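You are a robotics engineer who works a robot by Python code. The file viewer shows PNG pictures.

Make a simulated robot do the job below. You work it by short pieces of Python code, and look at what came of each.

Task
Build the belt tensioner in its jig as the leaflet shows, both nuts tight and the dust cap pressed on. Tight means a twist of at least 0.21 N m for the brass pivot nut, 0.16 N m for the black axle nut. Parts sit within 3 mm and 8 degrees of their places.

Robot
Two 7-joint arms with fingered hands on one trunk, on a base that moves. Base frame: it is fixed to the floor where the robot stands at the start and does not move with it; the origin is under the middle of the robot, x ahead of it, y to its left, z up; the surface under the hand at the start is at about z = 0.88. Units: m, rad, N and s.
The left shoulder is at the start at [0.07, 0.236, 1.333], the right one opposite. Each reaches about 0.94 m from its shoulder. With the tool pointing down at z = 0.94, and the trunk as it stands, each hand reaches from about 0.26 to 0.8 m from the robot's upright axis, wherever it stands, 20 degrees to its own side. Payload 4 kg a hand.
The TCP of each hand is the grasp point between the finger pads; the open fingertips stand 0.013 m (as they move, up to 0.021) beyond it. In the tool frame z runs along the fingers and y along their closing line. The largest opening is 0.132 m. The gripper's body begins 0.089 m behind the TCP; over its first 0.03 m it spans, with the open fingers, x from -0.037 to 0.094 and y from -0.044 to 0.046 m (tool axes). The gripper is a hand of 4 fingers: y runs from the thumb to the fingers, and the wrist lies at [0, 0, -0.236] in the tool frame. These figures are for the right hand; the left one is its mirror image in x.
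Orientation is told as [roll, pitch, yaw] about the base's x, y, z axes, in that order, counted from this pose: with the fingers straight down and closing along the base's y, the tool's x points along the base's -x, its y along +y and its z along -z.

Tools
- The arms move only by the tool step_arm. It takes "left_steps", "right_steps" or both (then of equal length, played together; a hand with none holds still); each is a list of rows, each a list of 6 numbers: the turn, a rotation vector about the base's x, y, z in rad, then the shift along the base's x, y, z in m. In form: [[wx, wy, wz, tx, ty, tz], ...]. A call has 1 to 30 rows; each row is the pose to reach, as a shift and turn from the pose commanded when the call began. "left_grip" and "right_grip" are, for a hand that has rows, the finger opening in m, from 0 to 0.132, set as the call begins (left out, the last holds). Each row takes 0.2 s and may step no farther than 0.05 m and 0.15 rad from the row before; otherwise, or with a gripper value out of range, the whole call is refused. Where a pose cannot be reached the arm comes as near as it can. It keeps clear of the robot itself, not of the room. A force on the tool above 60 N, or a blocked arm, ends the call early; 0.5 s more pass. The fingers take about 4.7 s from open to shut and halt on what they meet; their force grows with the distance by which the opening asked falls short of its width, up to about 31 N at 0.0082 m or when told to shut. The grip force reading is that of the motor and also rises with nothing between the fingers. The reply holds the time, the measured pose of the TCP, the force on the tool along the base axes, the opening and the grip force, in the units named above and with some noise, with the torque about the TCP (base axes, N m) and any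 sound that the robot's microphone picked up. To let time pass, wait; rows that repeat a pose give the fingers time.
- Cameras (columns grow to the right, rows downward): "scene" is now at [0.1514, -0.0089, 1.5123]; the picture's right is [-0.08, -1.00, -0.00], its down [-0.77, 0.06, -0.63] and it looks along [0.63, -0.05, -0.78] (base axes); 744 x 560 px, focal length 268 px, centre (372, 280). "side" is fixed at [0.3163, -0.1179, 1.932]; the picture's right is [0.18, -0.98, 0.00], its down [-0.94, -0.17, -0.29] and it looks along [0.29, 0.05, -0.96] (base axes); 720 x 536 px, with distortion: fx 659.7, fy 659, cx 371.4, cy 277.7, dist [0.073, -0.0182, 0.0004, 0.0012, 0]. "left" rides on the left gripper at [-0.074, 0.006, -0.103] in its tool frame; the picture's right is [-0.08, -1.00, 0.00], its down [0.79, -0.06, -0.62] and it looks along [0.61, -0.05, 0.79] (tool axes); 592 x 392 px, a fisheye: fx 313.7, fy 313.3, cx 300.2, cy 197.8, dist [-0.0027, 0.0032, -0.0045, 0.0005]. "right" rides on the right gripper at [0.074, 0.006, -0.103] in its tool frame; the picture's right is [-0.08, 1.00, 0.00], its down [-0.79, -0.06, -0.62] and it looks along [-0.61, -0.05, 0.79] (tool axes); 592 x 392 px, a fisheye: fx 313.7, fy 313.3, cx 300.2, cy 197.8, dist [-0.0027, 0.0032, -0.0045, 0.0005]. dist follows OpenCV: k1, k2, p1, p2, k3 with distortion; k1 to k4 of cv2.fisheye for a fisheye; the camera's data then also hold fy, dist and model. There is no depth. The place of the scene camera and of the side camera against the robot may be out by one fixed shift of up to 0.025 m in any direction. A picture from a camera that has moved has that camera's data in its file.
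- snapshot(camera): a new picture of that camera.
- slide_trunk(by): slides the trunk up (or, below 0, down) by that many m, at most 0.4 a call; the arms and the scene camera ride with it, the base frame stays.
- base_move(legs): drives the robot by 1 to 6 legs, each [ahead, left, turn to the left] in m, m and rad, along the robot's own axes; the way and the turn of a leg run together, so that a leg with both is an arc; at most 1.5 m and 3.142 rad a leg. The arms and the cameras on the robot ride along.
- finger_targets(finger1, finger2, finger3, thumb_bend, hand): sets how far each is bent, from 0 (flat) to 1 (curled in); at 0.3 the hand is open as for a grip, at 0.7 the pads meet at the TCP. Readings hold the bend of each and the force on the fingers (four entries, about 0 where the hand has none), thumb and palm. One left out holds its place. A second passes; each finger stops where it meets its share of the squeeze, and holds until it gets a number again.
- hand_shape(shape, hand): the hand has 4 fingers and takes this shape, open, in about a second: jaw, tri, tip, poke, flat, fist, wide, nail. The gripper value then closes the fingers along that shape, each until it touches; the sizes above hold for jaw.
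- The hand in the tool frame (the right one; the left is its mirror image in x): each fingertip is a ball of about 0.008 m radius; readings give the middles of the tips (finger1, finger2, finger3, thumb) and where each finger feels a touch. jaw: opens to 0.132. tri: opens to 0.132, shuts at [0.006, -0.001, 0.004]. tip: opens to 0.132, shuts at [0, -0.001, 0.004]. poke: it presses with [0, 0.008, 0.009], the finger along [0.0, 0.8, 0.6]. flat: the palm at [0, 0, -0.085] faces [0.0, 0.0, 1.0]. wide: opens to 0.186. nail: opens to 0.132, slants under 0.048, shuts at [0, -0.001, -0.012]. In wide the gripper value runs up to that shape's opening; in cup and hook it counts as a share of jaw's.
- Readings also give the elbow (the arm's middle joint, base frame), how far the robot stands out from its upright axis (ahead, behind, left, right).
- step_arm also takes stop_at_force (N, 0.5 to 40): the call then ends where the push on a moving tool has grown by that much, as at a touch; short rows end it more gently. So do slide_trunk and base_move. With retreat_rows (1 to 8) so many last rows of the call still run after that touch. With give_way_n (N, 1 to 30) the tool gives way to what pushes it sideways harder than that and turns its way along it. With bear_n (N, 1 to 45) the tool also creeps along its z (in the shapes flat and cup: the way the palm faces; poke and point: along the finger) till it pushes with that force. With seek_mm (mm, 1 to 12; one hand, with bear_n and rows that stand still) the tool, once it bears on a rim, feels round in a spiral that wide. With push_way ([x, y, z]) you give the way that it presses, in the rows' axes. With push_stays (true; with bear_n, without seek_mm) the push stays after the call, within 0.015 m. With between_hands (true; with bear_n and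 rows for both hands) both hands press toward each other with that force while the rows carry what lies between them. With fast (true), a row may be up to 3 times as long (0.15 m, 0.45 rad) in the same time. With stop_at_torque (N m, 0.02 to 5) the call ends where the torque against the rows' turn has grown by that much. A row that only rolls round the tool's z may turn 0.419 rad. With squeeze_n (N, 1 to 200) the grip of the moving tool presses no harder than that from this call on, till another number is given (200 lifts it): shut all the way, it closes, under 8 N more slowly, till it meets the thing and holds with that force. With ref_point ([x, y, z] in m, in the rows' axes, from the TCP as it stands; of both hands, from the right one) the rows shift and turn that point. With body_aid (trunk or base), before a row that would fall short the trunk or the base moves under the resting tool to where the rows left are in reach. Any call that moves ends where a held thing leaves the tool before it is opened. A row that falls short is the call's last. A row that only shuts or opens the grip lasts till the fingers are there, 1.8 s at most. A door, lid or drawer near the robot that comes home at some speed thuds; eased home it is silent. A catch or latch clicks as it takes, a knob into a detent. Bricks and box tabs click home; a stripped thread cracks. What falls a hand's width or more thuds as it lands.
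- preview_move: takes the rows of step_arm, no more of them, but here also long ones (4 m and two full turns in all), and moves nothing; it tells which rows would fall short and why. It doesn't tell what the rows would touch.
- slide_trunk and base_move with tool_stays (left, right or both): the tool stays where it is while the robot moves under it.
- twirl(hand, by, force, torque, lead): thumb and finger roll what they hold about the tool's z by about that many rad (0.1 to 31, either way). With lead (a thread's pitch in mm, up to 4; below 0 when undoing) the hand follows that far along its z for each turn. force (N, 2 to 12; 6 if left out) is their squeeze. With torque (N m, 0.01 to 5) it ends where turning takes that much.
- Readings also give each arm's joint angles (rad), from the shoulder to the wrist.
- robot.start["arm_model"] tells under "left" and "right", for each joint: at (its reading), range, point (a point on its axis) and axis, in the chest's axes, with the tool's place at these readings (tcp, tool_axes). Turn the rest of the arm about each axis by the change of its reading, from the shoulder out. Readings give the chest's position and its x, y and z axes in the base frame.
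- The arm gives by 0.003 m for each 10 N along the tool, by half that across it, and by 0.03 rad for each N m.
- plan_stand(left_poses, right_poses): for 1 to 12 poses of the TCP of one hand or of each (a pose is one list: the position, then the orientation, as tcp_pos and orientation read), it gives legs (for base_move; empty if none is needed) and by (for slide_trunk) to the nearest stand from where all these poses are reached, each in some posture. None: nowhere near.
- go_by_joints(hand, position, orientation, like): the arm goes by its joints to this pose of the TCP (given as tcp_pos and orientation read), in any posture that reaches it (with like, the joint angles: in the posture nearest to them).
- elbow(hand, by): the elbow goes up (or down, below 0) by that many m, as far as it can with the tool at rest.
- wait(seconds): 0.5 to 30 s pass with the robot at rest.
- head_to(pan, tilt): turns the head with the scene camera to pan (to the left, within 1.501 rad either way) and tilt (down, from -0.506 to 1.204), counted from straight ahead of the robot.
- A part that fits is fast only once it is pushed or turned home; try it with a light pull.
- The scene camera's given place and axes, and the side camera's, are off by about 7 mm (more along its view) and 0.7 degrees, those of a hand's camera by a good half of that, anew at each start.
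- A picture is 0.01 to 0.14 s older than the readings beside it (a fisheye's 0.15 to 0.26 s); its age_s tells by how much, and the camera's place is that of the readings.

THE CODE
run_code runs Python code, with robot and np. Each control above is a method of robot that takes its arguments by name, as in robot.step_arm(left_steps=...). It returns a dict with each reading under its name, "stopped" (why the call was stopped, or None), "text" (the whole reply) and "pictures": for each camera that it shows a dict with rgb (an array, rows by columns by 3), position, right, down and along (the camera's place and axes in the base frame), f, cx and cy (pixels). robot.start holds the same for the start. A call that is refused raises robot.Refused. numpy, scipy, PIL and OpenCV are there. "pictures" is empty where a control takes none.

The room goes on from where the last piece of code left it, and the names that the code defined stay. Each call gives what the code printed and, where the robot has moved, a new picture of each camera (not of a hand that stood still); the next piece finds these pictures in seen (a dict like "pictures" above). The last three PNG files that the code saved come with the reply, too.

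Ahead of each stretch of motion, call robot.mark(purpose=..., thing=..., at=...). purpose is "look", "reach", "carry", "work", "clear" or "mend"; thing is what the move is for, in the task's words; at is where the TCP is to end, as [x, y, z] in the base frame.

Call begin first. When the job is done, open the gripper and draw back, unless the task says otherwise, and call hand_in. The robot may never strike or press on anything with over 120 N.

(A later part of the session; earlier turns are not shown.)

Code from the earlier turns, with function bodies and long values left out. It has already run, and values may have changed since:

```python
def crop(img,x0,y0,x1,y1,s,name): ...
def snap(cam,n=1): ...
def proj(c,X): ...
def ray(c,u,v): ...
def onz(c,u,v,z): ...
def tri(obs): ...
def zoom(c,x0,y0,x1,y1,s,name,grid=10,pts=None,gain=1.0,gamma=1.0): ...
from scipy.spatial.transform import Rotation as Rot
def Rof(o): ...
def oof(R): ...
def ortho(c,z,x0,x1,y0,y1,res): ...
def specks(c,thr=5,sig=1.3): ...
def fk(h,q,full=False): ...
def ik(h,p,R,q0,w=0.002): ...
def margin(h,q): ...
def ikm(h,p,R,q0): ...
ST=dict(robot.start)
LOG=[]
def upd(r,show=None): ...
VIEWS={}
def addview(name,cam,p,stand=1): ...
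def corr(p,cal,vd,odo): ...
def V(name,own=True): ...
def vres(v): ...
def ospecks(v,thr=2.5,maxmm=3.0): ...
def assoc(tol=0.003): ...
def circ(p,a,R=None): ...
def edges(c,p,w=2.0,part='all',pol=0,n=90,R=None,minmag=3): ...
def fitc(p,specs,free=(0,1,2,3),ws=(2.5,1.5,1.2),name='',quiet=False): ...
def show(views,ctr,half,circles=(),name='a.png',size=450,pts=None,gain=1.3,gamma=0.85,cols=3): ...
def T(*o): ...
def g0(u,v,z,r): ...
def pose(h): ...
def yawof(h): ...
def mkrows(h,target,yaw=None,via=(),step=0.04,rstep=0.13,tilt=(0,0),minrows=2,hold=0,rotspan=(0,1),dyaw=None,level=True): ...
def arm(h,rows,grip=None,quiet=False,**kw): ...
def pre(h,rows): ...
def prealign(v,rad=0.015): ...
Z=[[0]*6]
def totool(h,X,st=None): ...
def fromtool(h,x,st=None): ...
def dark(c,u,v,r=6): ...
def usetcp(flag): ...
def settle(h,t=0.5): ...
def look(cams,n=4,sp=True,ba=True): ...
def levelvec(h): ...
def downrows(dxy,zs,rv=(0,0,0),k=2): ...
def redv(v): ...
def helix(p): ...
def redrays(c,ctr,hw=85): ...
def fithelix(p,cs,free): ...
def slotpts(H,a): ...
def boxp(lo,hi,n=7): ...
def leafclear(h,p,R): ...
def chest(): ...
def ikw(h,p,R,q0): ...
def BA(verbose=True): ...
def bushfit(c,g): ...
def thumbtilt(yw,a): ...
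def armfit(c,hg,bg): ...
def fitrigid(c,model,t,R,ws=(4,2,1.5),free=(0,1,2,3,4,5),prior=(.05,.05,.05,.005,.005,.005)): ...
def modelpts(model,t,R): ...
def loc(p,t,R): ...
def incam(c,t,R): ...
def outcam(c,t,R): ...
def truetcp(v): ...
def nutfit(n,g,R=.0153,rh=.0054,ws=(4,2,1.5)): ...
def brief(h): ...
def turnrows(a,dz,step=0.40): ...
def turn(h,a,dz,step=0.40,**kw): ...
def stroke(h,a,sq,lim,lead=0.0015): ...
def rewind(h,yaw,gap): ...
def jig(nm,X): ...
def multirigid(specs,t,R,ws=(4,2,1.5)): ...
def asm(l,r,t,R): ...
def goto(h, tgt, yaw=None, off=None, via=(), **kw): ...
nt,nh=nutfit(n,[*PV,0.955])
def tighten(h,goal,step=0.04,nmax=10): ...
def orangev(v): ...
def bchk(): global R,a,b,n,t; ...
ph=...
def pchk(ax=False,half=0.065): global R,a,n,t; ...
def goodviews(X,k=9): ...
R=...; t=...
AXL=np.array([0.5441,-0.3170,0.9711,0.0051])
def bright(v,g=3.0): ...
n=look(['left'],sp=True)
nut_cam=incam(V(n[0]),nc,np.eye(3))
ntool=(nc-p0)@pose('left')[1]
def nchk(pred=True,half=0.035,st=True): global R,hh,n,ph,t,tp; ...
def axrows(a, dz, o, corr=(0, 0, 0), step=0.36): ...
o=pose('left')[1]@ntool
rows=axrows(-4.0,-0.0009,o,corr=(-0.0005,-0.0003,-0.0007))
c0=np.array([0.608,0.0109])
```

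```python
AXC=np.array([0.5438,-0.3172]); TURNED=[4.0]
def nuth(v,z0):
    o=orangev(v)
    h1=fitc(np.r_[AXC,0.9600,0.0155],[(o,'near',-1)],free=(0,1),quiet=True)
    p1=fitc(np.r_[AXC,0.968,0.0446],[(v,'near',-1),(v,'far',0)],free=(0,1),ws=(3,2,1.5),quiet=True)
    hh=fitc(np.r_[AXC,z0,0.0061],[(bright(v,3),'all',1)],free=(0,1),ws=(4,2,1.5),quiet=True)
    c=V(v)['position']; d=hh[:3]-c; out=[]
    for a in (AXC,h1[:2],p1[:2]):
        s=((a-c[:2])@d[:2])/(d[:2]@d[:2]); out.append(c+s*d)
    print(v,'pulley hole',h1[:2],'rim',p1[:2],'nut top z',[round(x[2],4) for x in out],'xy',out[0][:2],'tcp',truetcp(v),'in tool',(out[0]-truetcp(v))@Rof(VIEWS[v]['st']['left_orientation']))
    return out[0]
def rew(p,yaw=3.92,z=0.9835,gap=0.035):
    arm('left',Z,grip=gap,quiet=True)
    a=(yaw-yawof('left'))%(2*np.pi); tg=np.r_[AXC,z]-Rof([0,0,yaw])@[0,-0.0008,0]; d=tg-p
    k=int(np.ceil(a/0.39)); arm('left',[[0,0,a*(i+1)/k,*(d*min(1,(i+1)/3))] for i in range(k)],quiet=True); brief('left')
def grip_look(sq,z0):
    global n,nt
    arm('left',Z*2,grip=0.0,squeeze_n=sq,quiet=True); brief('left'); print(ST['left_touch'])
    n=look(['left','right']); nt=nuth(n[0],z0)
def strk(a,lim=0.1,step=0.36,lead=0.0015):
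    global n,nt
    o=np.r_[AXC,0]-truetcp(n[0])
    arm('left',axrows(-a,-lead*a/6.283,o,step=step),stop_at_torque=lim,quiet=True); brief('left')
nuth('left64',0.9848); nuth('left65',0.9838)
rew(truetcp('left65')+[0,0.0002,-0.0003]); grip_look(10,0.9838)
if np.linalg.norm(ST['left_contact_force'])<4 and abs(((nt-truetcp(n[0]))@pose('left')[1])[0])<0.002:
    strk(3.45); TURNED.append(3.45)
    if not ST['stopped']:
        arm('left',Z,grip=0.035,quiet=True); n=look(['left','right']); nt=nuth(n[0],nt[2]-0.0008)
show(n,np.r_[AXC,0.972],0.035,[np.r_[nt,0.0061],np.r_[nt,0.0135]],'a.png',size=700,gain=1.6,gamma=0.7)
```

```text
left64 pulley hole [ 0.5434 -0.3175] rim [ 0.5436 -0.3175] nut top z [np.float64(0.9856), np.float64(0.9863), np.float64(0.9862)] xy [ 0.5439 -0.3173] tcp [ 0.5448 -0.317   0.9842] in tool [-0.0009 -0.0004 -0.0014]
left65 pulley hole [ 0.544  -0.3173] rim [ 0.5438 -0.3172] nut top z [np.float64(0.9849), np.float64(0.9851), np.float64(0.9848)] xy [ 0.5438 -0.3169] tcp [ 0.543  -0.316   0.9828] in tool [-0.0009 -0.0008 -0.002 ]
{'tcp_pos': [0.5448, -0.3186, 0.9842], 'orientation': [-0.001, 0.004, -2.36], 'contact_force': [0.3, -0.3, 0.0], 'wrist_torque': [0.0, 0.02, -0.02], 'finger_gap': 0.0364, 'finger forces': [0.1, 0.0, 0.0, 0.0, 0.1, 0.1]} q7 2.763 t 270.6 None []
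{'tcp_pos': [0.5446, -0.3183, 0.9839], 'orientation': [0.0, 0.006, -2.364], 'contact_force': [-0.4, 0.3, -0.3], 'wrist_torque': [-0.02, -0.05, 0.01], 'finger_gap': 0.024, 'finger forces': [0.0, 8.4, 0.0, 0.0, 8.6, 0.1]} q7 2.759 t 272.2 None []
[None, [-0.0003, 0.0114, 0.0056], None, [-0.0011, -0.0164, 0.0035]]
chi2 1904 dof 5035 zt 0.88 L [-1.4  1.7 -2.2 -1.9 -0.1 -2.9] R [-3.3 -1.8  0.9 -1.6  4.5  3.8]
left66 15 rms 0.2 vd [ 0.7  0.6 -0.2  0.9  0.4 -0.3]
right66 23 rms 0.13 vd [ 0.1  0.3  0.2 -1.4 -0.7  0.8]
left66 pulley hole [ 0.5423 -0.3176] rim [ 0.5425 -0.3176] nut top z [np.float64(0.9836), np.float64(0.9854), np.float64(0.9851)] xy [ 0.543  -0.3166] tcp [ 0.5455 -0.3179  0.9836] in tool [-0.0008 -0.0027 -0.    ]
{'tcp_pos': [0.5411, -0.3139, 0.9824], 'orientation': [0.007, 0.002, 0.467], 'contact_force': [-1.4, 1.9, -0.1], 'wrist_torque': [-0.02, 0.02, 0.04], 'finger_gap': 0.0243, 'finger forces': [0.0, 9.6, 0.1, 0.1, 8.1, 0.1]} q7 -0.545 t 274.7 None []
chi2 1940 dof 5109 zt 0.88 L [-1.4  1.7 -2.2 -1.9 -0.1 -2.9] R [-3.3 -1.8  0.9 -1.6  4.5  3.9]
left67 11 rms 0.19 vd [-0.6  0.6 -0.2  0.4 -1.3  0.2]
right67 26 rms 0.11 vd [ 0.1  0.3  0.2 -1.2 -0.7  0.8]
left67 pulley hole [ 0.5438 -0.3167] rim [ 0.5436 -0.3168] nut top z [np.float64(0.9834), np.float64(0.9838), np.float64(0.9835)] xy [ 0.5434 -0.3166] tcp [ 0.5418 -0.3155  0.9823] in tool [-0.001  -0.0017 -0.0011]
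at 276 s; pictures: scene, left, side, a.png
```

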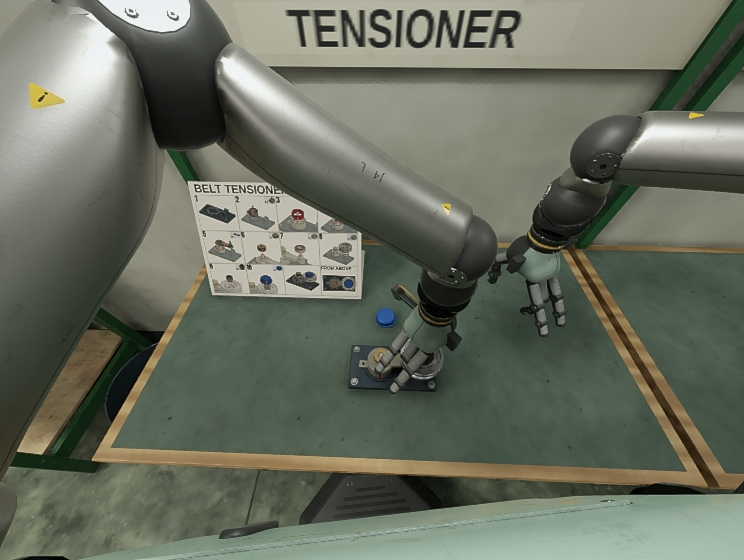

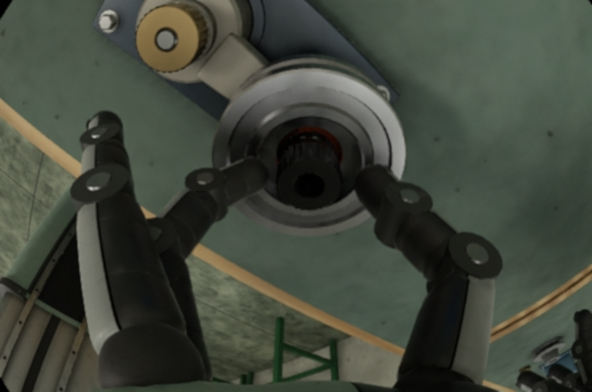

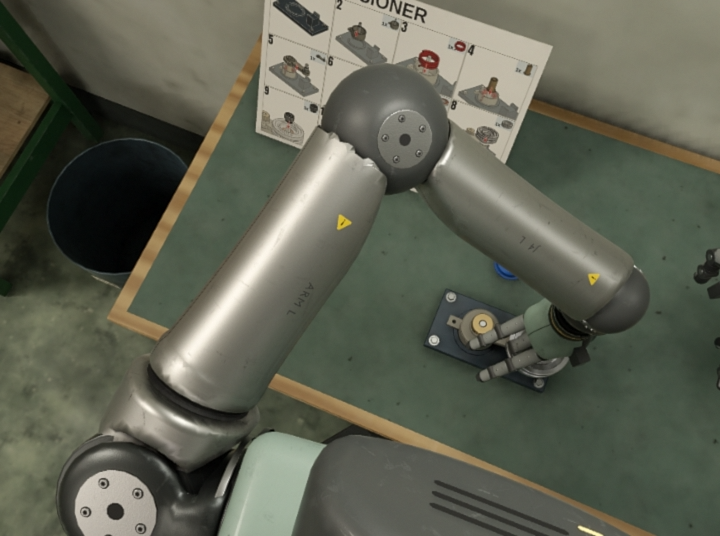

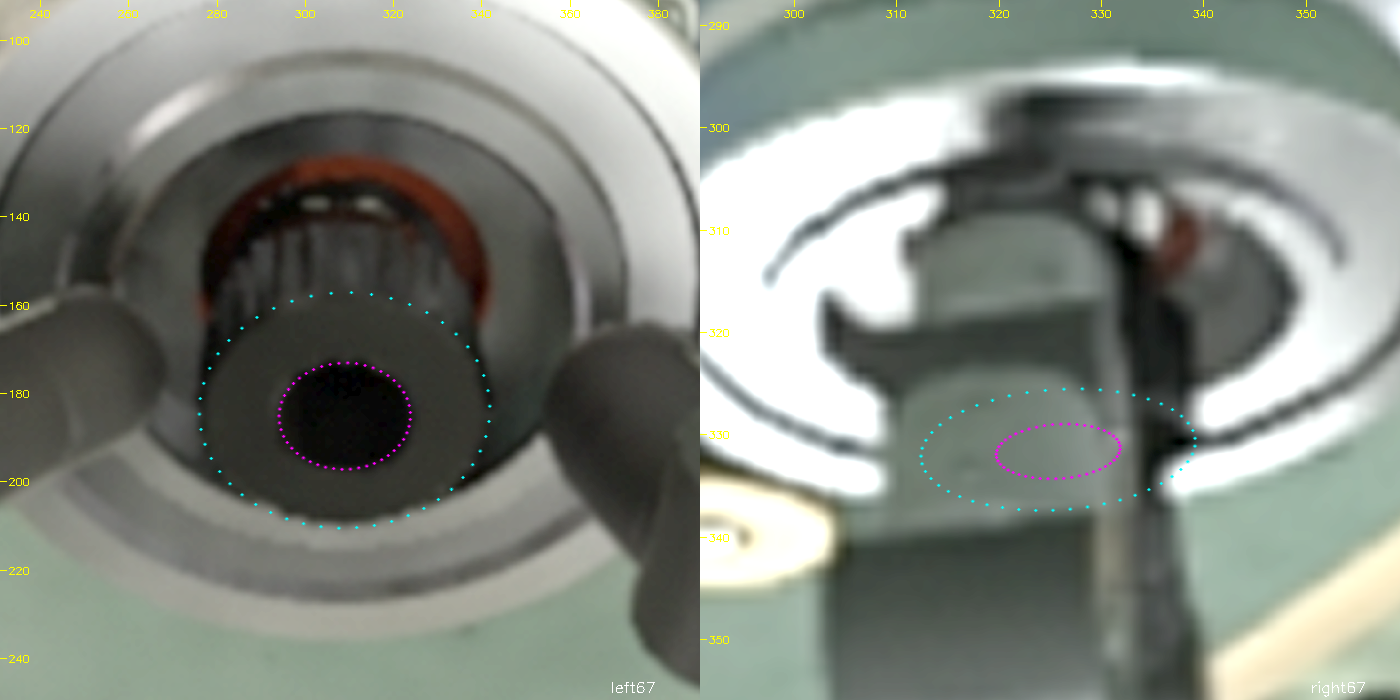

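```python
def rew(p,yaw=3.92,z=0.9835):
    a=(yaw-yawof('left'))%(2*np.pi); tg=np.r_[AXC,z]-Rof([0,0,yaw])@[0.0002,-0.0013,0]; d=tg-p
    k=int(np.ceil(a/0.39)); arm('left',[[0,0,a*(i+1)/k,*(d[:2]*(i+1)/k),d[2]*min(1,(i+1)/2)] for i in range(k)],quiet=True); brief('left')
def cycle(a=3.45,sq=10,step=0.36,lim=0.1,z=0.9835,yaw=3.92):
    global n,nt
    rew(truetcp(n[0]),yaw,z); grip_look(sq,nt[2])
    if np.linalg.norm(ST['left_contact_force'])<4.5 and abs(((nt-truetcp(n[0]))@pose('left')[1])[0])<0.002:
        strk(a,lim,step,lead=0.0017); TURNED.append(a)
        if not ST['stopped']:
            arm('left',Z,grip=0.035,quiet=True); n=look(['left','right']); nt=nuth(n[0],nt[2]-0.0009); return True
    return False
AXC=np.array([0.5437,-0.3169])
for i in range(2):
    if not cycle() or nt[2]<0.982: break
print(TURNED)
show(n,np.r_[AXC,0.972],0.035,[np.r_[nt,0.0061],np.r_[nt,0.0135]],'a.png',size=700,gain=1.6,gamma=0.7)
```

```text
{'tcp_pos': [0.5443, -0.3184, 0.9842], 'orientation': [-0.001, 0.004, -2.36], 'contact_force': [0.4, -0.3, 0.2], 'wrist_torque': [-0.03, -0.01, -0.02], 'finger_gap': 0.0361, 'finger forces': [0.1, 0.0, 0.1, 0.0, 0.1, 0.1]} q7 2.765 t 278.8 None []
{'tcp_pos': [0.5442, -0.3168, 0.9838], 'orientation': [-0.003, 0.005, -2.363], 'contact_force': [0.9, 0.0, -0.1], 'wrist_torque': [-0.01, -0.03, -0.03], 'finger_gap': 0.0243, 'finger forces': [0.0, 9.0, 0.0, 0.0, 8.8, 0.0]} q7 2.761 t 280.5 None []
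[None, [0.0005, 0.0123, 0.0048], None, [-0.0005, -0.0158, 0.003]]
chi2 1980 dof 5187 zt 0.88 L [-1.5  1.7 -2.2 -1.9 -0.2 -2.9] R [-3.3 -1.8  0.9 -1.5  4.5  3.9]
left68 15 rms 0.24 vd [ 0.6  0.3  0.4  0.6 -0.8 -0.3]
right68 23 rms 0.12 vd [-0.   0.4  0.3 -1.2 -0.6  0.8]
left68 pulley hole [ 0.5424 -0.3176] rim [ 0.5427 -0.3177] nut top z [np.float64(0.9823), np.float64(0.9842), np.float64(0.984)] xy [ 0.5434 -0.3167] tcp [ 0.5448 -0.3176  0.9835] in tool [-0.0003 -0.0017  0.0012]
{'tcp_pos': [0.542, -0.3159, 0.9829], 'orientation': [0.006, 0.003, 0.471], 'contact_force': [0.4, 2.4, 0.4], 'wrist_torque': [0.03, 0.04, 0.0], 'finger_gap': 0.0234, 'finger forces': [0.1, 10.0, 0.1, 0.1, 7.8, 0.0]} q7 -0.545 t 283.4 None []
chi2 2010 dof 5259 zt 0.88 L [-1.5  1.8 -2.2 -1.9 -0.2 -2.9] R [-3.3 -1.8  0.9 -1.5  4.5  3.9]
left69 10 rms 0.15 vd [-0.7 -0.4 -0.  -0.7 -0.2  0.6]
right69 26 rms 0.13 vd [-0.1  0.2  0.1 -1.1 -0.6  0.8]
left69 pulley hole [ 0.5448 -0.317 ] rim [ 0.5444 -0.3169] nut top z [np.float64(0.9811), np.float64(0.9824), np.float64(0.982)] xy [ 0.5438 -0.317 ] tcp [ 0.5429 -0.3171  0.9825] in tool [-0.0008 -0.0003  0.0013]
[4.0, 3.45, 3.45]
at 285 s; pictures: scene, side, a.png
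```

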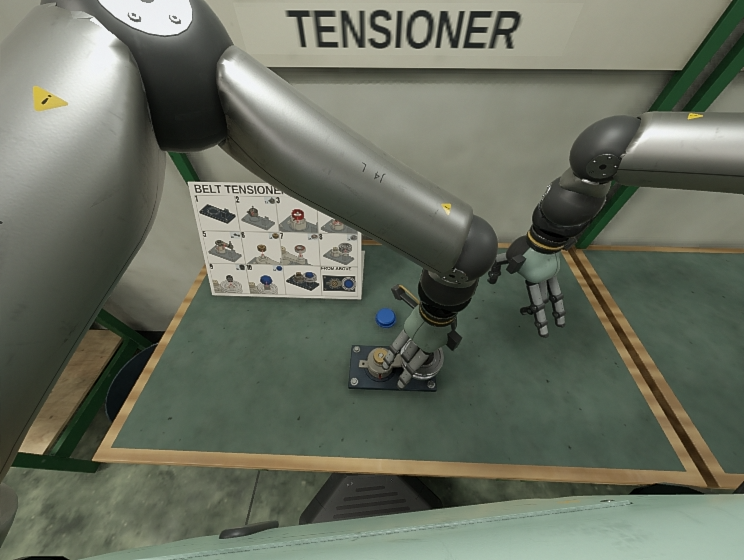

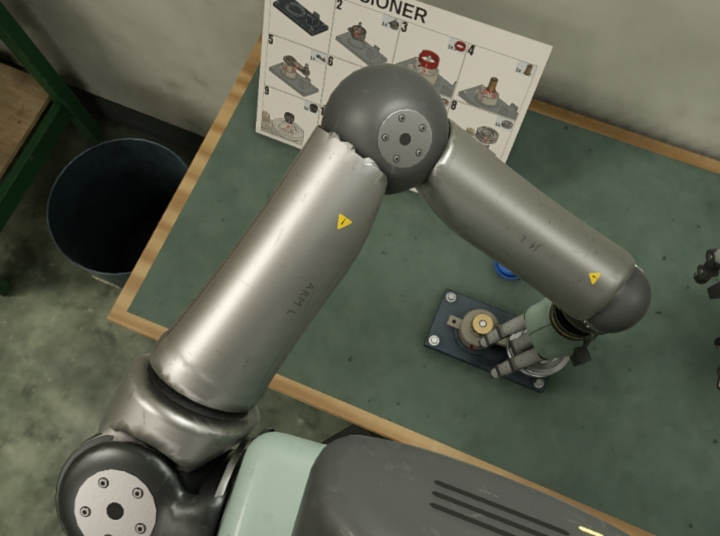

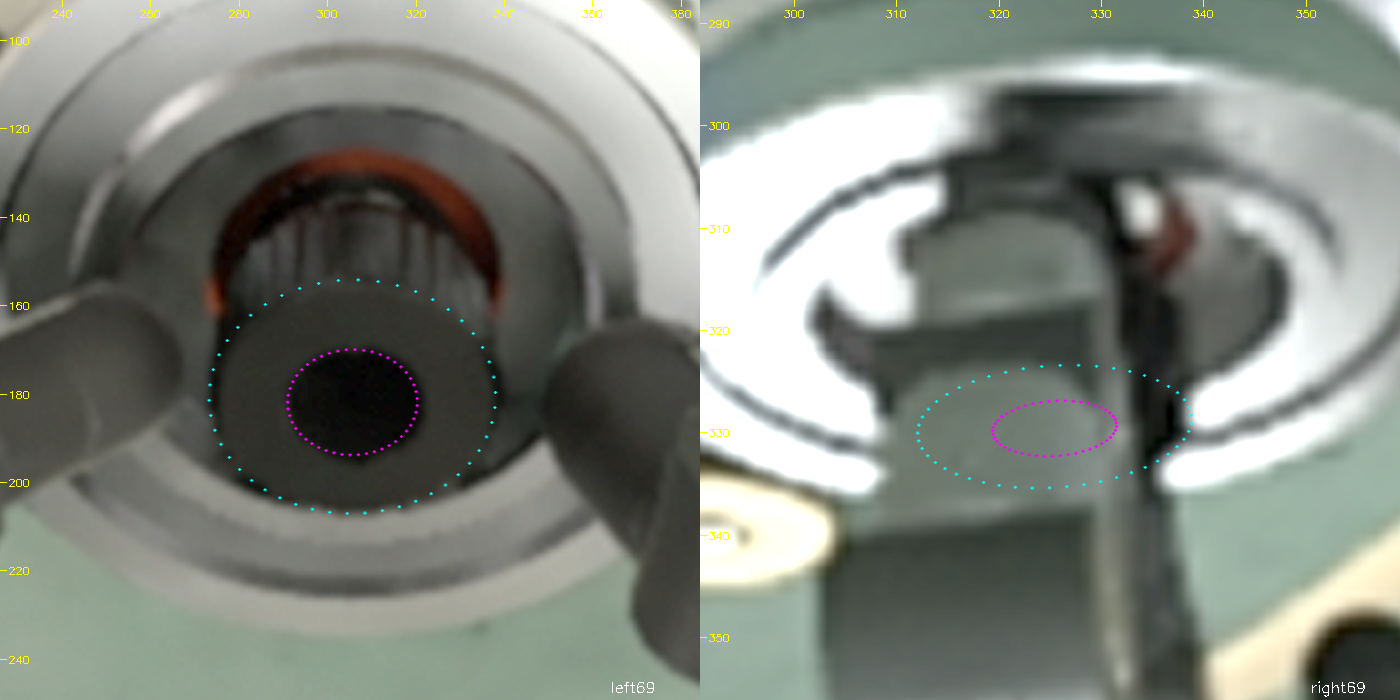

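```python
nt[2]=0.982
cycle(sq=18,step=0.29,z=0.9831)
print(TURNED)
show(n,np.r_[AXC,0.972],0.035,[np.r_[nt,0.0061],np.r_[nt,0.0135]],'a.png',size=700,gain=1.6,gamma=0.7)
```

```text
{'tcp_pos': [0.5445, -0.3175, 0.9836], 'orientation': [-0.002, 0.002, -2.365], 'contact_force': [0.3, -0.8, 0.3], 'wrist_torque': [-0.01, 0.01, 0.0], 'finger_gap': 0.0342, 'finger forces': [0.0, 0.0, 0.1, 0.1, 0.0, 0.0]} q7 2.752 t 287.1 None []
{'tcp_pos': [0.5445, -0.3175, 0.9833], 'orientation': [-0.002, 0.001, -2.369], 'contact_force': [0.0, 0.3, 0.2], 'wrist_torque': [-0.05, 0.0, -0.01], 'finger_gap': 0.0224, 'finger forces': [0.0, 16.0, 0.1, 0.1, 16.5, 0.0]} q7 2.747 t 288.8 None []
[None, [-0.0002, 0.0124, 0.0049], None, [-0.0003, -0.0138, 0.0032]]
chi2 2042 dof 5337 zt 0.88 L [-1.5  1.8 -2.2 -1.9 -0.2 -2.9] R [-3.3 -1.8  0.9 -1.5  4.5  3.9]
left70 14 rms 0.21 vd [ 0.8 -0.7  0.   0.1  0.3 -0.3]
right70 25 rms 0.11 vd [ 0.1  0.4  0.3 -1.2 -0.6  0.8]
left70 pulley hole [ 0.5432 -0.318 ] rim [ 0.5434 -0.3178] nut top z [np.float64(0.982), np.float64(0.9836), np.float64(0.9832)] xy [ 0.5435 -0.3168] tcp [ 0.5446 -0.3172  0.983 ] in tool [-0.0005 -0.001   0.0011]
{'tcp_pos': [0.5436, -0.3168, 0.9813], 'orientation': [0.005, 0.007, 0.468], 'contact_force': [0.8, 1.0, -0.4], 'wrist_torque': [0.02, -0.02, 0.03], 'finger_gap': 0.0224, 'finger forces': [0.0, 17.0, 0.0, 0.1, 16.3, 0.0]} q7 -0.555 t 291.6 None []
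chi2 2073 dof 5411 zt 0.88 L [-1.5  1.8 -2.2 -2.  -0.2 -2.9] R [-3.3 -1.8  0.8 -1.5  4.5  3.9]
left71 10 rms 0.14 vd [-0.6  0.4 -0.7 -0.7  0.1  0.7]
right71 27 rms 0.14 vd [ 0.2  0.2  0.1 -1.1 -0.6  0.7]
left71 pulley hole [ 0.5442 -0.3169] rim [ 0.5441 -0.317 ] nut top z [np.float64(0.9813), np.float64(0.9819), np.float64(0.9817)] xy [ 0.5436 -0.3167] tcp [ 0.5429 -0.3168  0.9825] in tool [-0.0007 -0.0003  0.0012]
[4.0, 3.45, 3.45, 3.45]
at 293 s; pictures: scene, side, a.png
```

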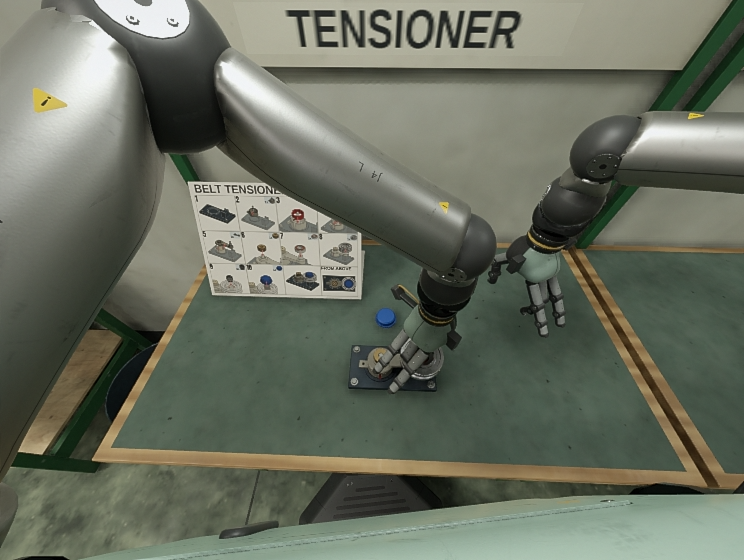

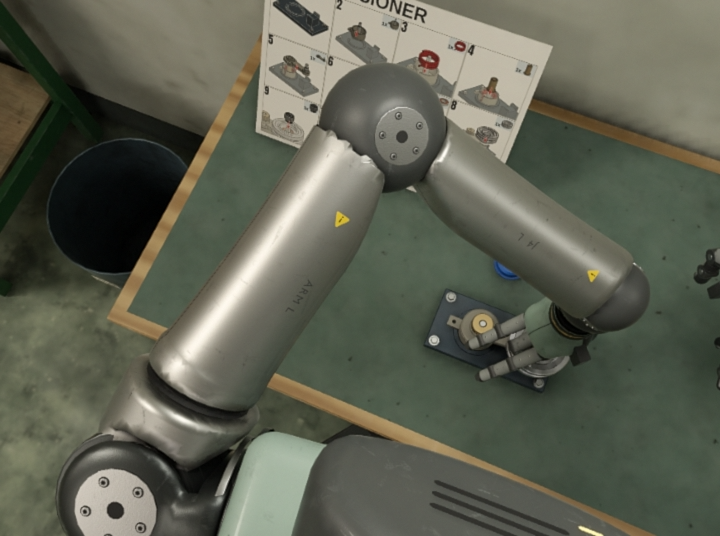

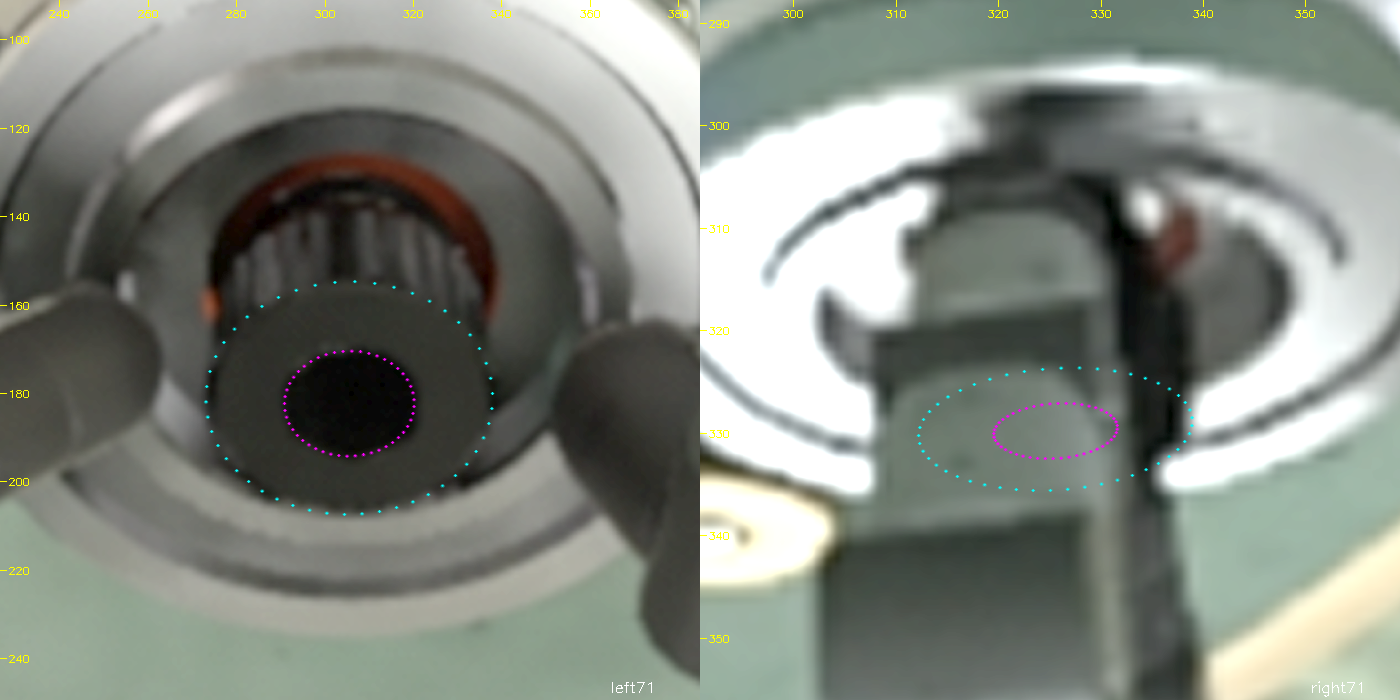

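```python
cycle(sq=22,step=0.25,z=0.9829,lim=0.09)
print(TURNED)
show(n,np.r_[AXC,0.972],0.035,[np.r_[nt,0.0061],np.r_[nt,0.0135]],'a.png',size=700,gain=1.6,gamma=0.7)
```

```text
{'tcp_pos': [0.5439, -0.3174, 0.9827], 'orientation': [-0.002, 0.003, 0.869], 'contact_force': [0.2, 0.3, -0.4], 'wrist_torque': [0.01, 0.01, 0.06], 'finger_gap': 0.0357, 'finger forces': [0.0, 0.0, 0.0, 0.0, 0.0, 0.0]} q7 -0.187 t 293.9 stopped in row 2 (left hand): the held thing left the tool; the commanded pose is now the measured one []
{'tcp_pos': [0.5441, -0.3174, 0.9825], 'orientation': [0.0, 0.003, 0.868], 'contact_force': [-0.7, 0.3, 0.5], 'wrist_torque': [0.05, 0.03, -0.03], 'finger_gap': 0.0241, 'finger forces': [0.0, 19.8, 0.0, 0.0, 19.8, 0.0]} q7 -0.188 t 295.6 None []
[None, [-0.0004, 0.014, 0.0037], None, [-0.0004, -0.014, 0.0035]]
chi2 2110 dof 5495 zt 0.88 L [-1.5  1.8 -2.3 -2.  -0.2 -2.9] R [-3.3 -1.7  0.8 -1.5  4.5  3.8]
left72 15 rms 0.17 vd [ 1.4  1.7  0.  -0.6  0.7 -0.1]
right72 26 rms 0.12 vd [-0.   0.3  0.1 -1.  -0.6  0.7]
left72 pulley hole [ 0.5441 -0.3166] rim [ 0.544  -0.3168] nut top z [np.float64(0.9807), np.float64(0.9814), np.float64(0.9811)] xy [ 0.5438 -0.3169] tcp [ 0.5435 -0.3167  0.9824] in tool [ 0.     -0.0003  0.0017]
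{'tcp_pos': [0.5431, -0.3169, 0.9805], 'orientation': [0.001, 0.004, -2.081], 'contact_force': [-0.7, 0.3, -0.2], 'wrist_torque': [-0.01, -0.03, 0.0], 'finger_gap': 0.0242, 'finger forces': [0.0, 19.8, 0.0, 0.0, 20.7, 0.1]} q7 -3.004 t 298.7 None []
chi2 2144 dof 5563 zt 0.88 L [-1.5  1.8 -2.3 -2.  -0.1 -2.9] R [-3.3 -1.7  0.8 -1.5  4.5  3.8]
left73 11 rms 0.29 vd [-0.3  0.7 -1.9 -0.   0.3  0.8]
right73 23 rms 0.12 vd [ 0.2  0.3  0.1 -0.9 -0.6  0.6]
left73 pulley hole [ 0.5418 -0.3169] rim [ 0.542  -0.3169] nut top z [np.float64(0.981), np.float64(0.982), np.float64(0.9819)] xy [ 0.5423 -0.3163] tcp [ 0.5432 -0.3167  0.9818] in tool [-0.0001 -0.001   0.0008]
[4.0, 3.45, 3.45, 3.45, 3.45]
at 300 s; pictures: scene, left, side, a.png
```

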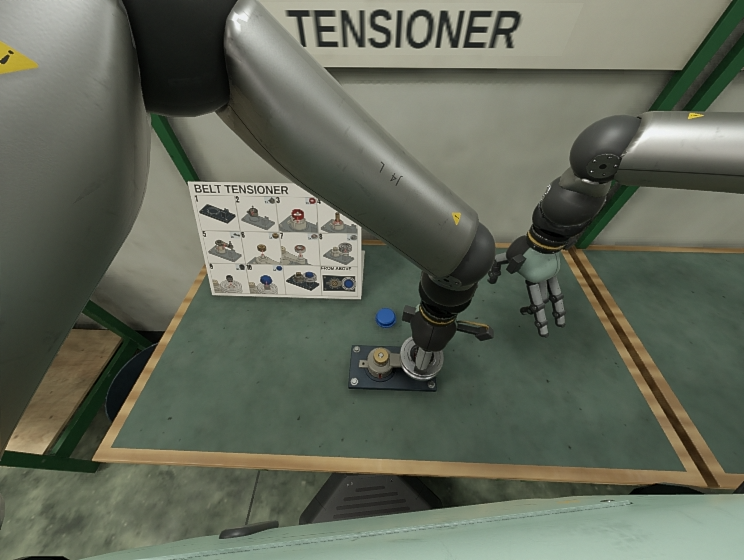

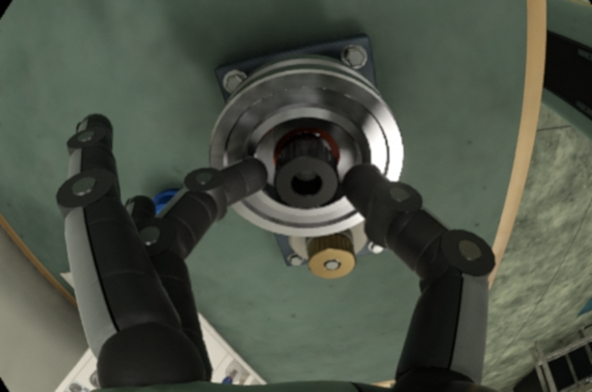

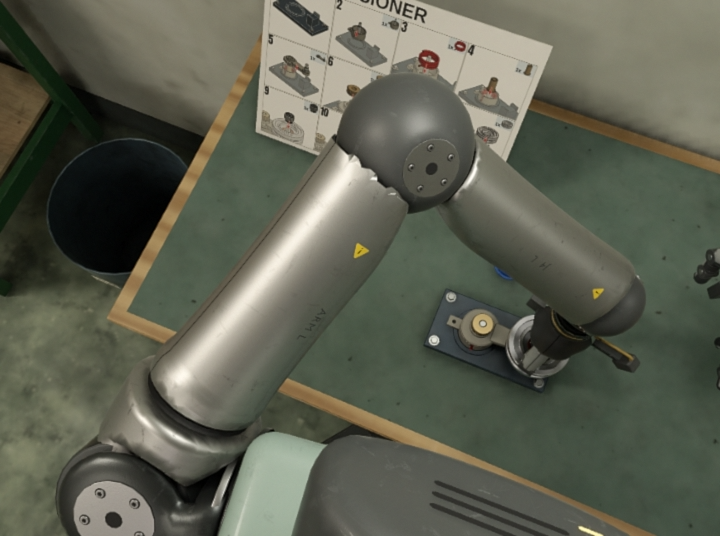

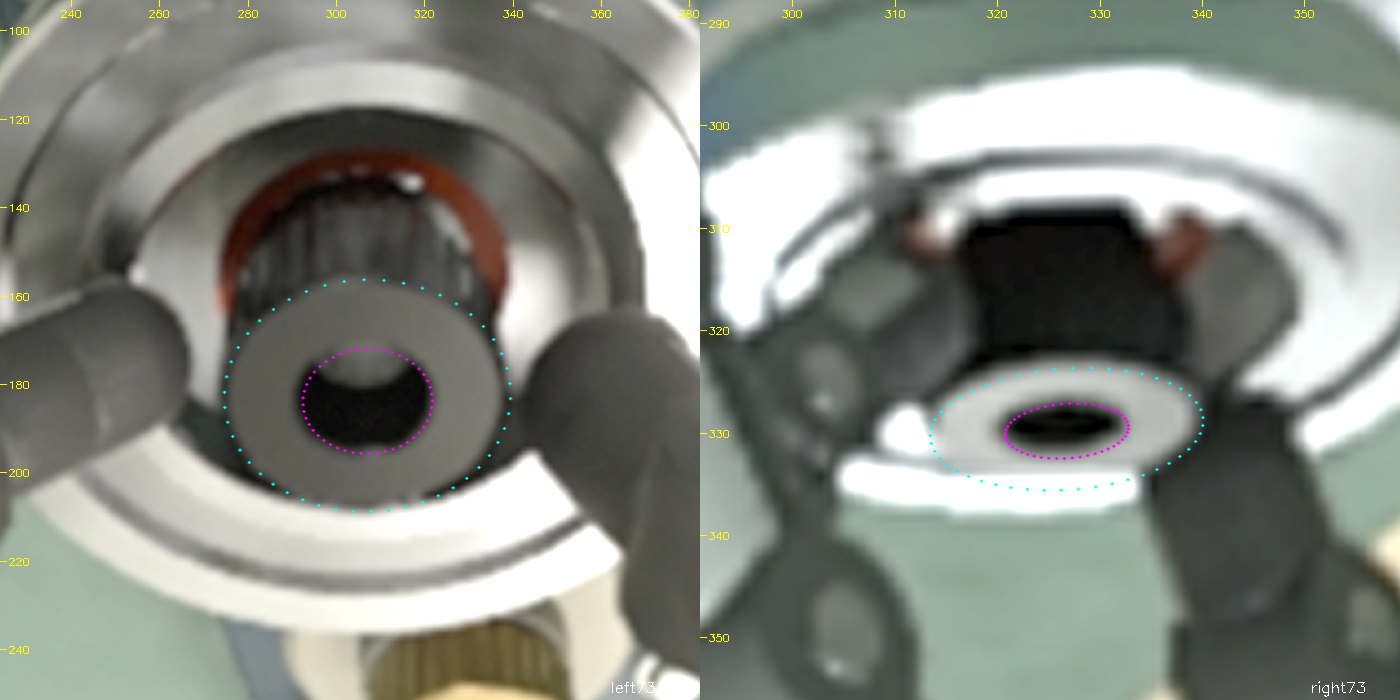

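```python
TURNED[-1]=2.95
print(LOG[-2]['text']); print(LOG[-1]['text'])
a1=fitc(np.r_[nt[:2],0.980,0.0128],[(n[0],'near',-1),(n[0],'far',1),(n[1],'near',-1)],free=(0,1,2,3),ws=(2.5,1.5),name='nut top')
a2=fitc(np.r_[a1[:3],0.0061],[(n[0],'far',1),(n[1],'all',1)],free=(0,1,2,3),ws=(2.5,1.5),name='nut hole')
a3=fitc(np.r_[a1[:2],0.9711,0.0051],[(n[0],[(20,110)],-1)],free=(2,),ws=(3,1.5),name='axle tip')
show(n,np.r_[AXC,0.972],0.035,[a1,a2,a3],'a.png',size=700,gain=1.6,gamma=0.7)
pre('left',[[0,0,0,0,0,0.001]]);
```

```text
time_s: 298.7
left_tcp_pos: [0.5431, -0.3169, 0.9805]
left_orientation: [0.001, 0.004, -2.081]
left_contact_force: [-0.7, 0.3, -0.2]
left_wrist_torque: [-0.01, -0.03, 0.0]
left_finger_gap: 0.0242
left_gripper_force: 21.9
left_shape: tip
left_bend: [0.14, 0.64, 0.26, 0.63]
left_finger forces: [0.0, 19.8, 0.0, 0.0, 20.7, 0.1]
left_fingertips: [[-0.0241, 0.0897, -0.0006], [0.0008, 0.0184, 0.0042], [0.0228, 0.0779, 0.0029], [0.0005, -0.0203, 0.0025]]
left_touch: [-, [0.0004, 0.0144, 0.0041], -, [0.0, -0.0139, 0.0038]]
left_joint angles: [2.126, -0.346, -2.164, 1.789, -0.705, 0.353, -3.004]
left_elbow: [0.5446, -0.0922, 1.4816]
left hand out of reach, approached as far as the arm can: row 13 (row 13: the arm would meet the robot's body; short by 0.0 m and 0.262 rad)
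right_tcp_pos: [0.6201, -0.5241, 1.0272]
right_orientation: [0.005, -0.005, 1.886]
right_contact_force: [-0.4, -0.3, -0.6]
right_wrist_torque: [0.03, 0.02, -0.01]
right_finger_gap: 0.0738
right_gripper_force: 0.1
right_shape: tip
right_bend: [0.01, 0.48, 0.01, 0.48]
right_finger forces: [0.0, 0.0, 0.0, 0.0, 0.0, 0.1]
right_fingertips: [[0.0234, 0.1029, -0.0132], [0.0002, 0.045, 0.0049], [-0.0226, 0.1022, -0.0124], [-0.0004, -0.0475, 0.0028]]
right_joint angles: [2.072, 1.016, -2.182, 2.023, -1.304, 0.157, -1.026]
right_elbow: [0.3981, -0.6901, 1.4114]
left joints allow a turn about the tool's z of: [0.0, -6.283]
trunk travel left (down, up): [-0.809, 0.131]
robot x, y, heading: [0.1872, -0.1556, -0.089]
stands out: [0.538, 0.288, 0.307, 0.601]
chest position: [0.1915, -0.1566, 1.329]
chest axes: [[0.9961, -0.0887, -0.0033], [0.0887, 0.9961, 0.0019], [0.0031, -0.0022, 1.0]]
head pan, tilt: [-0.082, 0.887]
time_s: 300.0
left_tcp_pos: [0.5432, -0.317, 0.981]
left_orientation: [-0.001, 0.006, -2.079]
left_contact_force: [1.3, -0.1, 0.9]
left_mean force: [0.14, 0.14, 0.26]
left_wrist_torque: [0.01, 0.02, -0.02]
left_finger_gap: 0.0353
left_gripper_force: 0.0
left_shape: tip
left_bend: [0.14, 0.6, 0.25, 0.59]
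left_finger forces: [0.0, 0.3, 0.0, 0.0, 0.6, 0.0]
left_fingertips: [[-0.0229, 0.0897, -0.0018], [-0.0008, 0.0232, 0.0049], [0.0229, 0.08, 0.002], [-0.0001, -0.0267, 0.0027]]
left_touch: [-, -, -, [-0.0049, -0.0297, 0.0137]]
left_joint angles: [2.126, -0.346, -2.164, 1.789, -0.707, 0.356, -3.004]
left_elbow: [0.5446, -0.0922, 1.4816]
right_tcp_pos: [0.6198, -0.5242, 1.0273]
right_orientation: [0.003, -0.005, 1.886]
right_contact_force: [1.0, 0.4, -0.8]
right_mean force: [-0.11, -0.23, -0.09]
right_wrist_torque: [0.0, -0.02, 0.03]
right_finger_gap: 0.0738
right_gripper_force: 0.1
right_shape: tip
right_bend: [0.01, 0.48, 0.01, 0.48]
right_finger forces: [0.0, 0.0, 0.0, 0.0, 0.0, 0.0]
right_fingertips: [[0.0234, 0.1029, -0.0132], [0.0002, 0.045, 0.0049], [-0.0226, 0.1022, -0.0124], [-0.0004, -0.0475, 0.0028]]
right_joint angles: [2.072, 1.016, -2.182, 2.025, -1.304, 0.157, -1.026]
right_elbow: [0.3981, -0.6901, 1.4114]
left joints allow a turn about the tool's z of: [0.0, -6.283]
trunk travel left (down, up): [-0.809, 0.131]
robot x, y, heading: [0.1872, -0.1556, -0.089]
stands out: [0.538, 0.288, 0.307, 0.601]
chest position: [0.1913, -0.1568, 1.329]
chest axes: [[0.9961, -0.0887, -0.0032], [0.0887, 0.9961, 0.0021], [0.003, -0.0023, 1.0]]
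head pan, tilt: [-0.082, 0.887]
nut top [ 0.5425 -0.3163  0.98    0.0127] n [44, 0, 45] med 0.1 inl 0.88
nut hole [ 0.5428 -0.316   0.9803  0.0063] n [41, 90] med 0.11 inl 0.93
axle tip [ 0.5425 -0.3163  0.971   0.0051] n [23] med 0.12 inl 0.96
1 rows: every row is in reach
left fingertips at the last pose, as now bent (base frame): [[0.611, -0.381, 0.985], [0.564, -0.329, 0.978], [0.624, -0.336, 0.981], [0.52, -0.304, 0.98]]
at 300 s; pictures: scene, side, a.png
```

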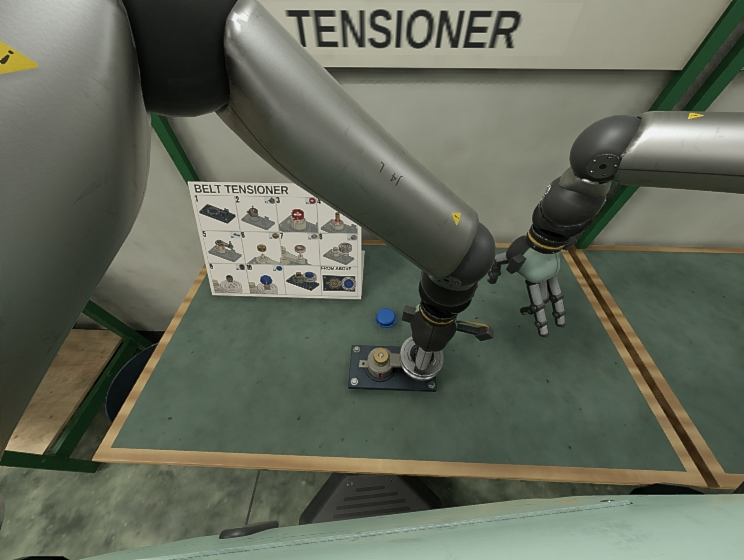

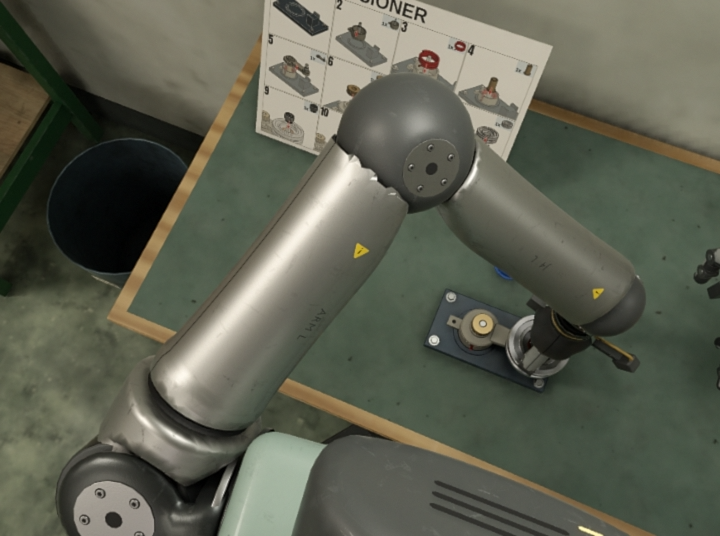

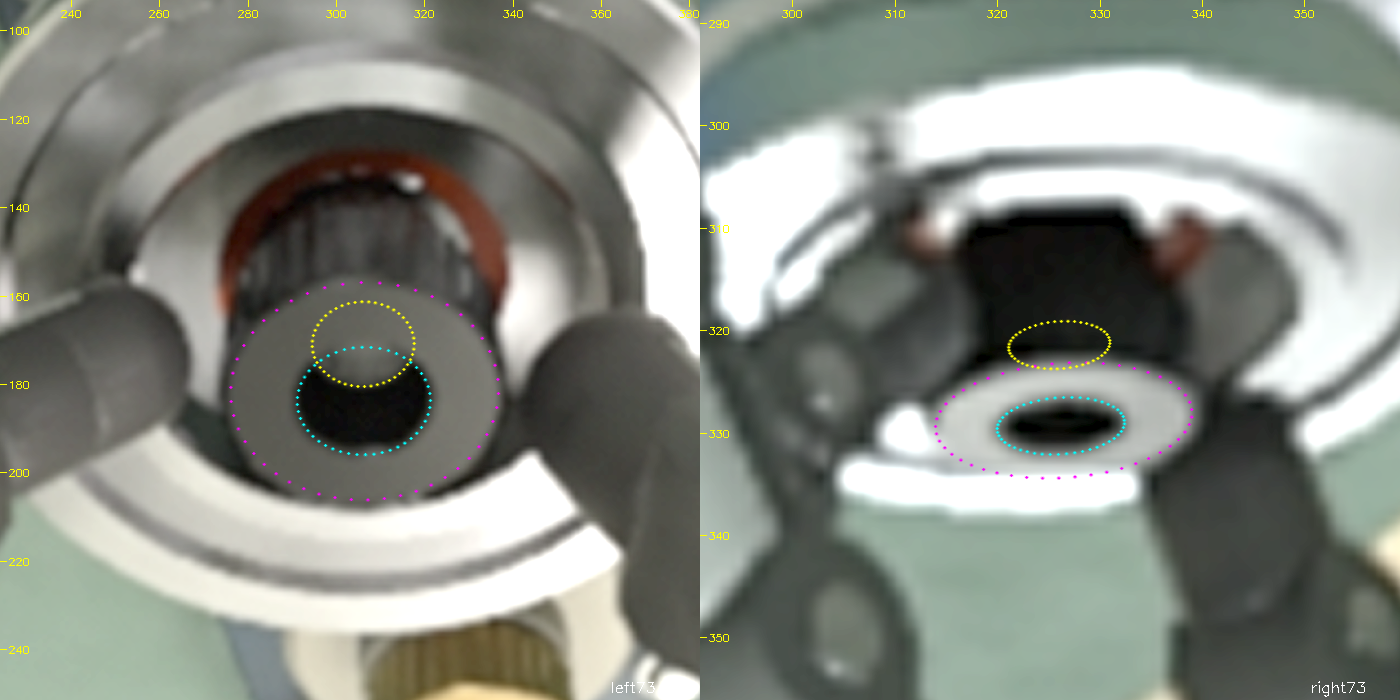

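```python
AXC=np.array([0.5426,-0.3165]); nt=np.r_[AXC,0.9805]
def rew(p,yaw=3.92,z=0.9835):
    a=(yaw-yawof('left'))%(2*np.pi); tg=np.r_[AXC,z]-Rof([0,0,yaw])@[0.0002,-0.0011,0]; d=tg-p
    k=int(np.ceil(a/0.39)); rows=[[0,0,0,0,0,d[2]]]+[[0,0,a*(i+1)/k,*(d[:2]*(i+1)/k),d[2]] for i in range(k)]
    arm('left',rows,grip=0.038,quiet=True); brief('left')
    return not ST['stopped'] and abs((yawof('left')-yaw+np.pi)%(2*np.pi)-np.pi)<0.1
if rew(truetcp(n[0]),3.92,0.9832):
    arm('left',[[0,0,0,0,0,-0.0005],[0,0,0,0,0,-0.001]],grip=0.0,squeeze_n=26,quiet=True)
    grip_look(26,nt[2])
show(n,np.r_[AXC,0.972],0.035,[np.r_[nt,0.0061],np.r_[nt,0.0135]],'a.png',size=700,gain=1.6,gamma=0.7)
```

```text
{'tcp_pos': [0.5442, -0.3177, 0.9844], 'orientation': [-0.006, 0.004, -2.364], 'contact_force': [-0.2, 0.2, 0.4], 'wrist_torque': [-0.01, 0.02, -0.01], 'finger_gap': 0.04, 'finger forces': [0.0, 0.0, 0.1, 0.0, 0.0, 0.0]} q7 2.765 t 303.9 None []
{'tcp_pos': [0.5431, -0.3181, 0.9822], 'orientation': [-0.007, 0.003, -2.366], 'contact_force': [-0.6, 0.7, 0.7], 'wrist_torque': [-0.02, -0.02, -0.01], 'finger_gap': 0.0257, 'finger forces': [0.0, 21.9, 0.1, 0.0, 22.5, 0.0]} q7 2.761 t 306.6 None []
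[None, [0.0016, 0.0124, 0.0038], None, [-0.0004, -0.0152, 0.0022]]
chi2 2186 dof 5641 zt 0.88 L [-1.5  1.8 -2.3 -2.  -0.1 -2.9] R [-3.4 -1.7  0.8 -1.4  4.5  3.8]
left74 14 rms 0.14 vd [ 0.6  0.3 -0.6  0.1  0.   0.1]
right74 25 rms 0.38 vd [ 0.1  0.1  0.2 -1.1 -0.5  0.7]
left74 pulley hole [ 0.542  -0.3173] rim [ 0.5422 -0.3172] nut top z [np.float64(0.9806), np.float64(0.9819), np.float64(0.9816)] xy [ 0.5431 -0.3169] tcp [ 0.5432 -0.3181  0.9823] in tool [ 0.0007 -0.0009  0.0018]
at 307 s; pictures: scene, left, side, a.png
```

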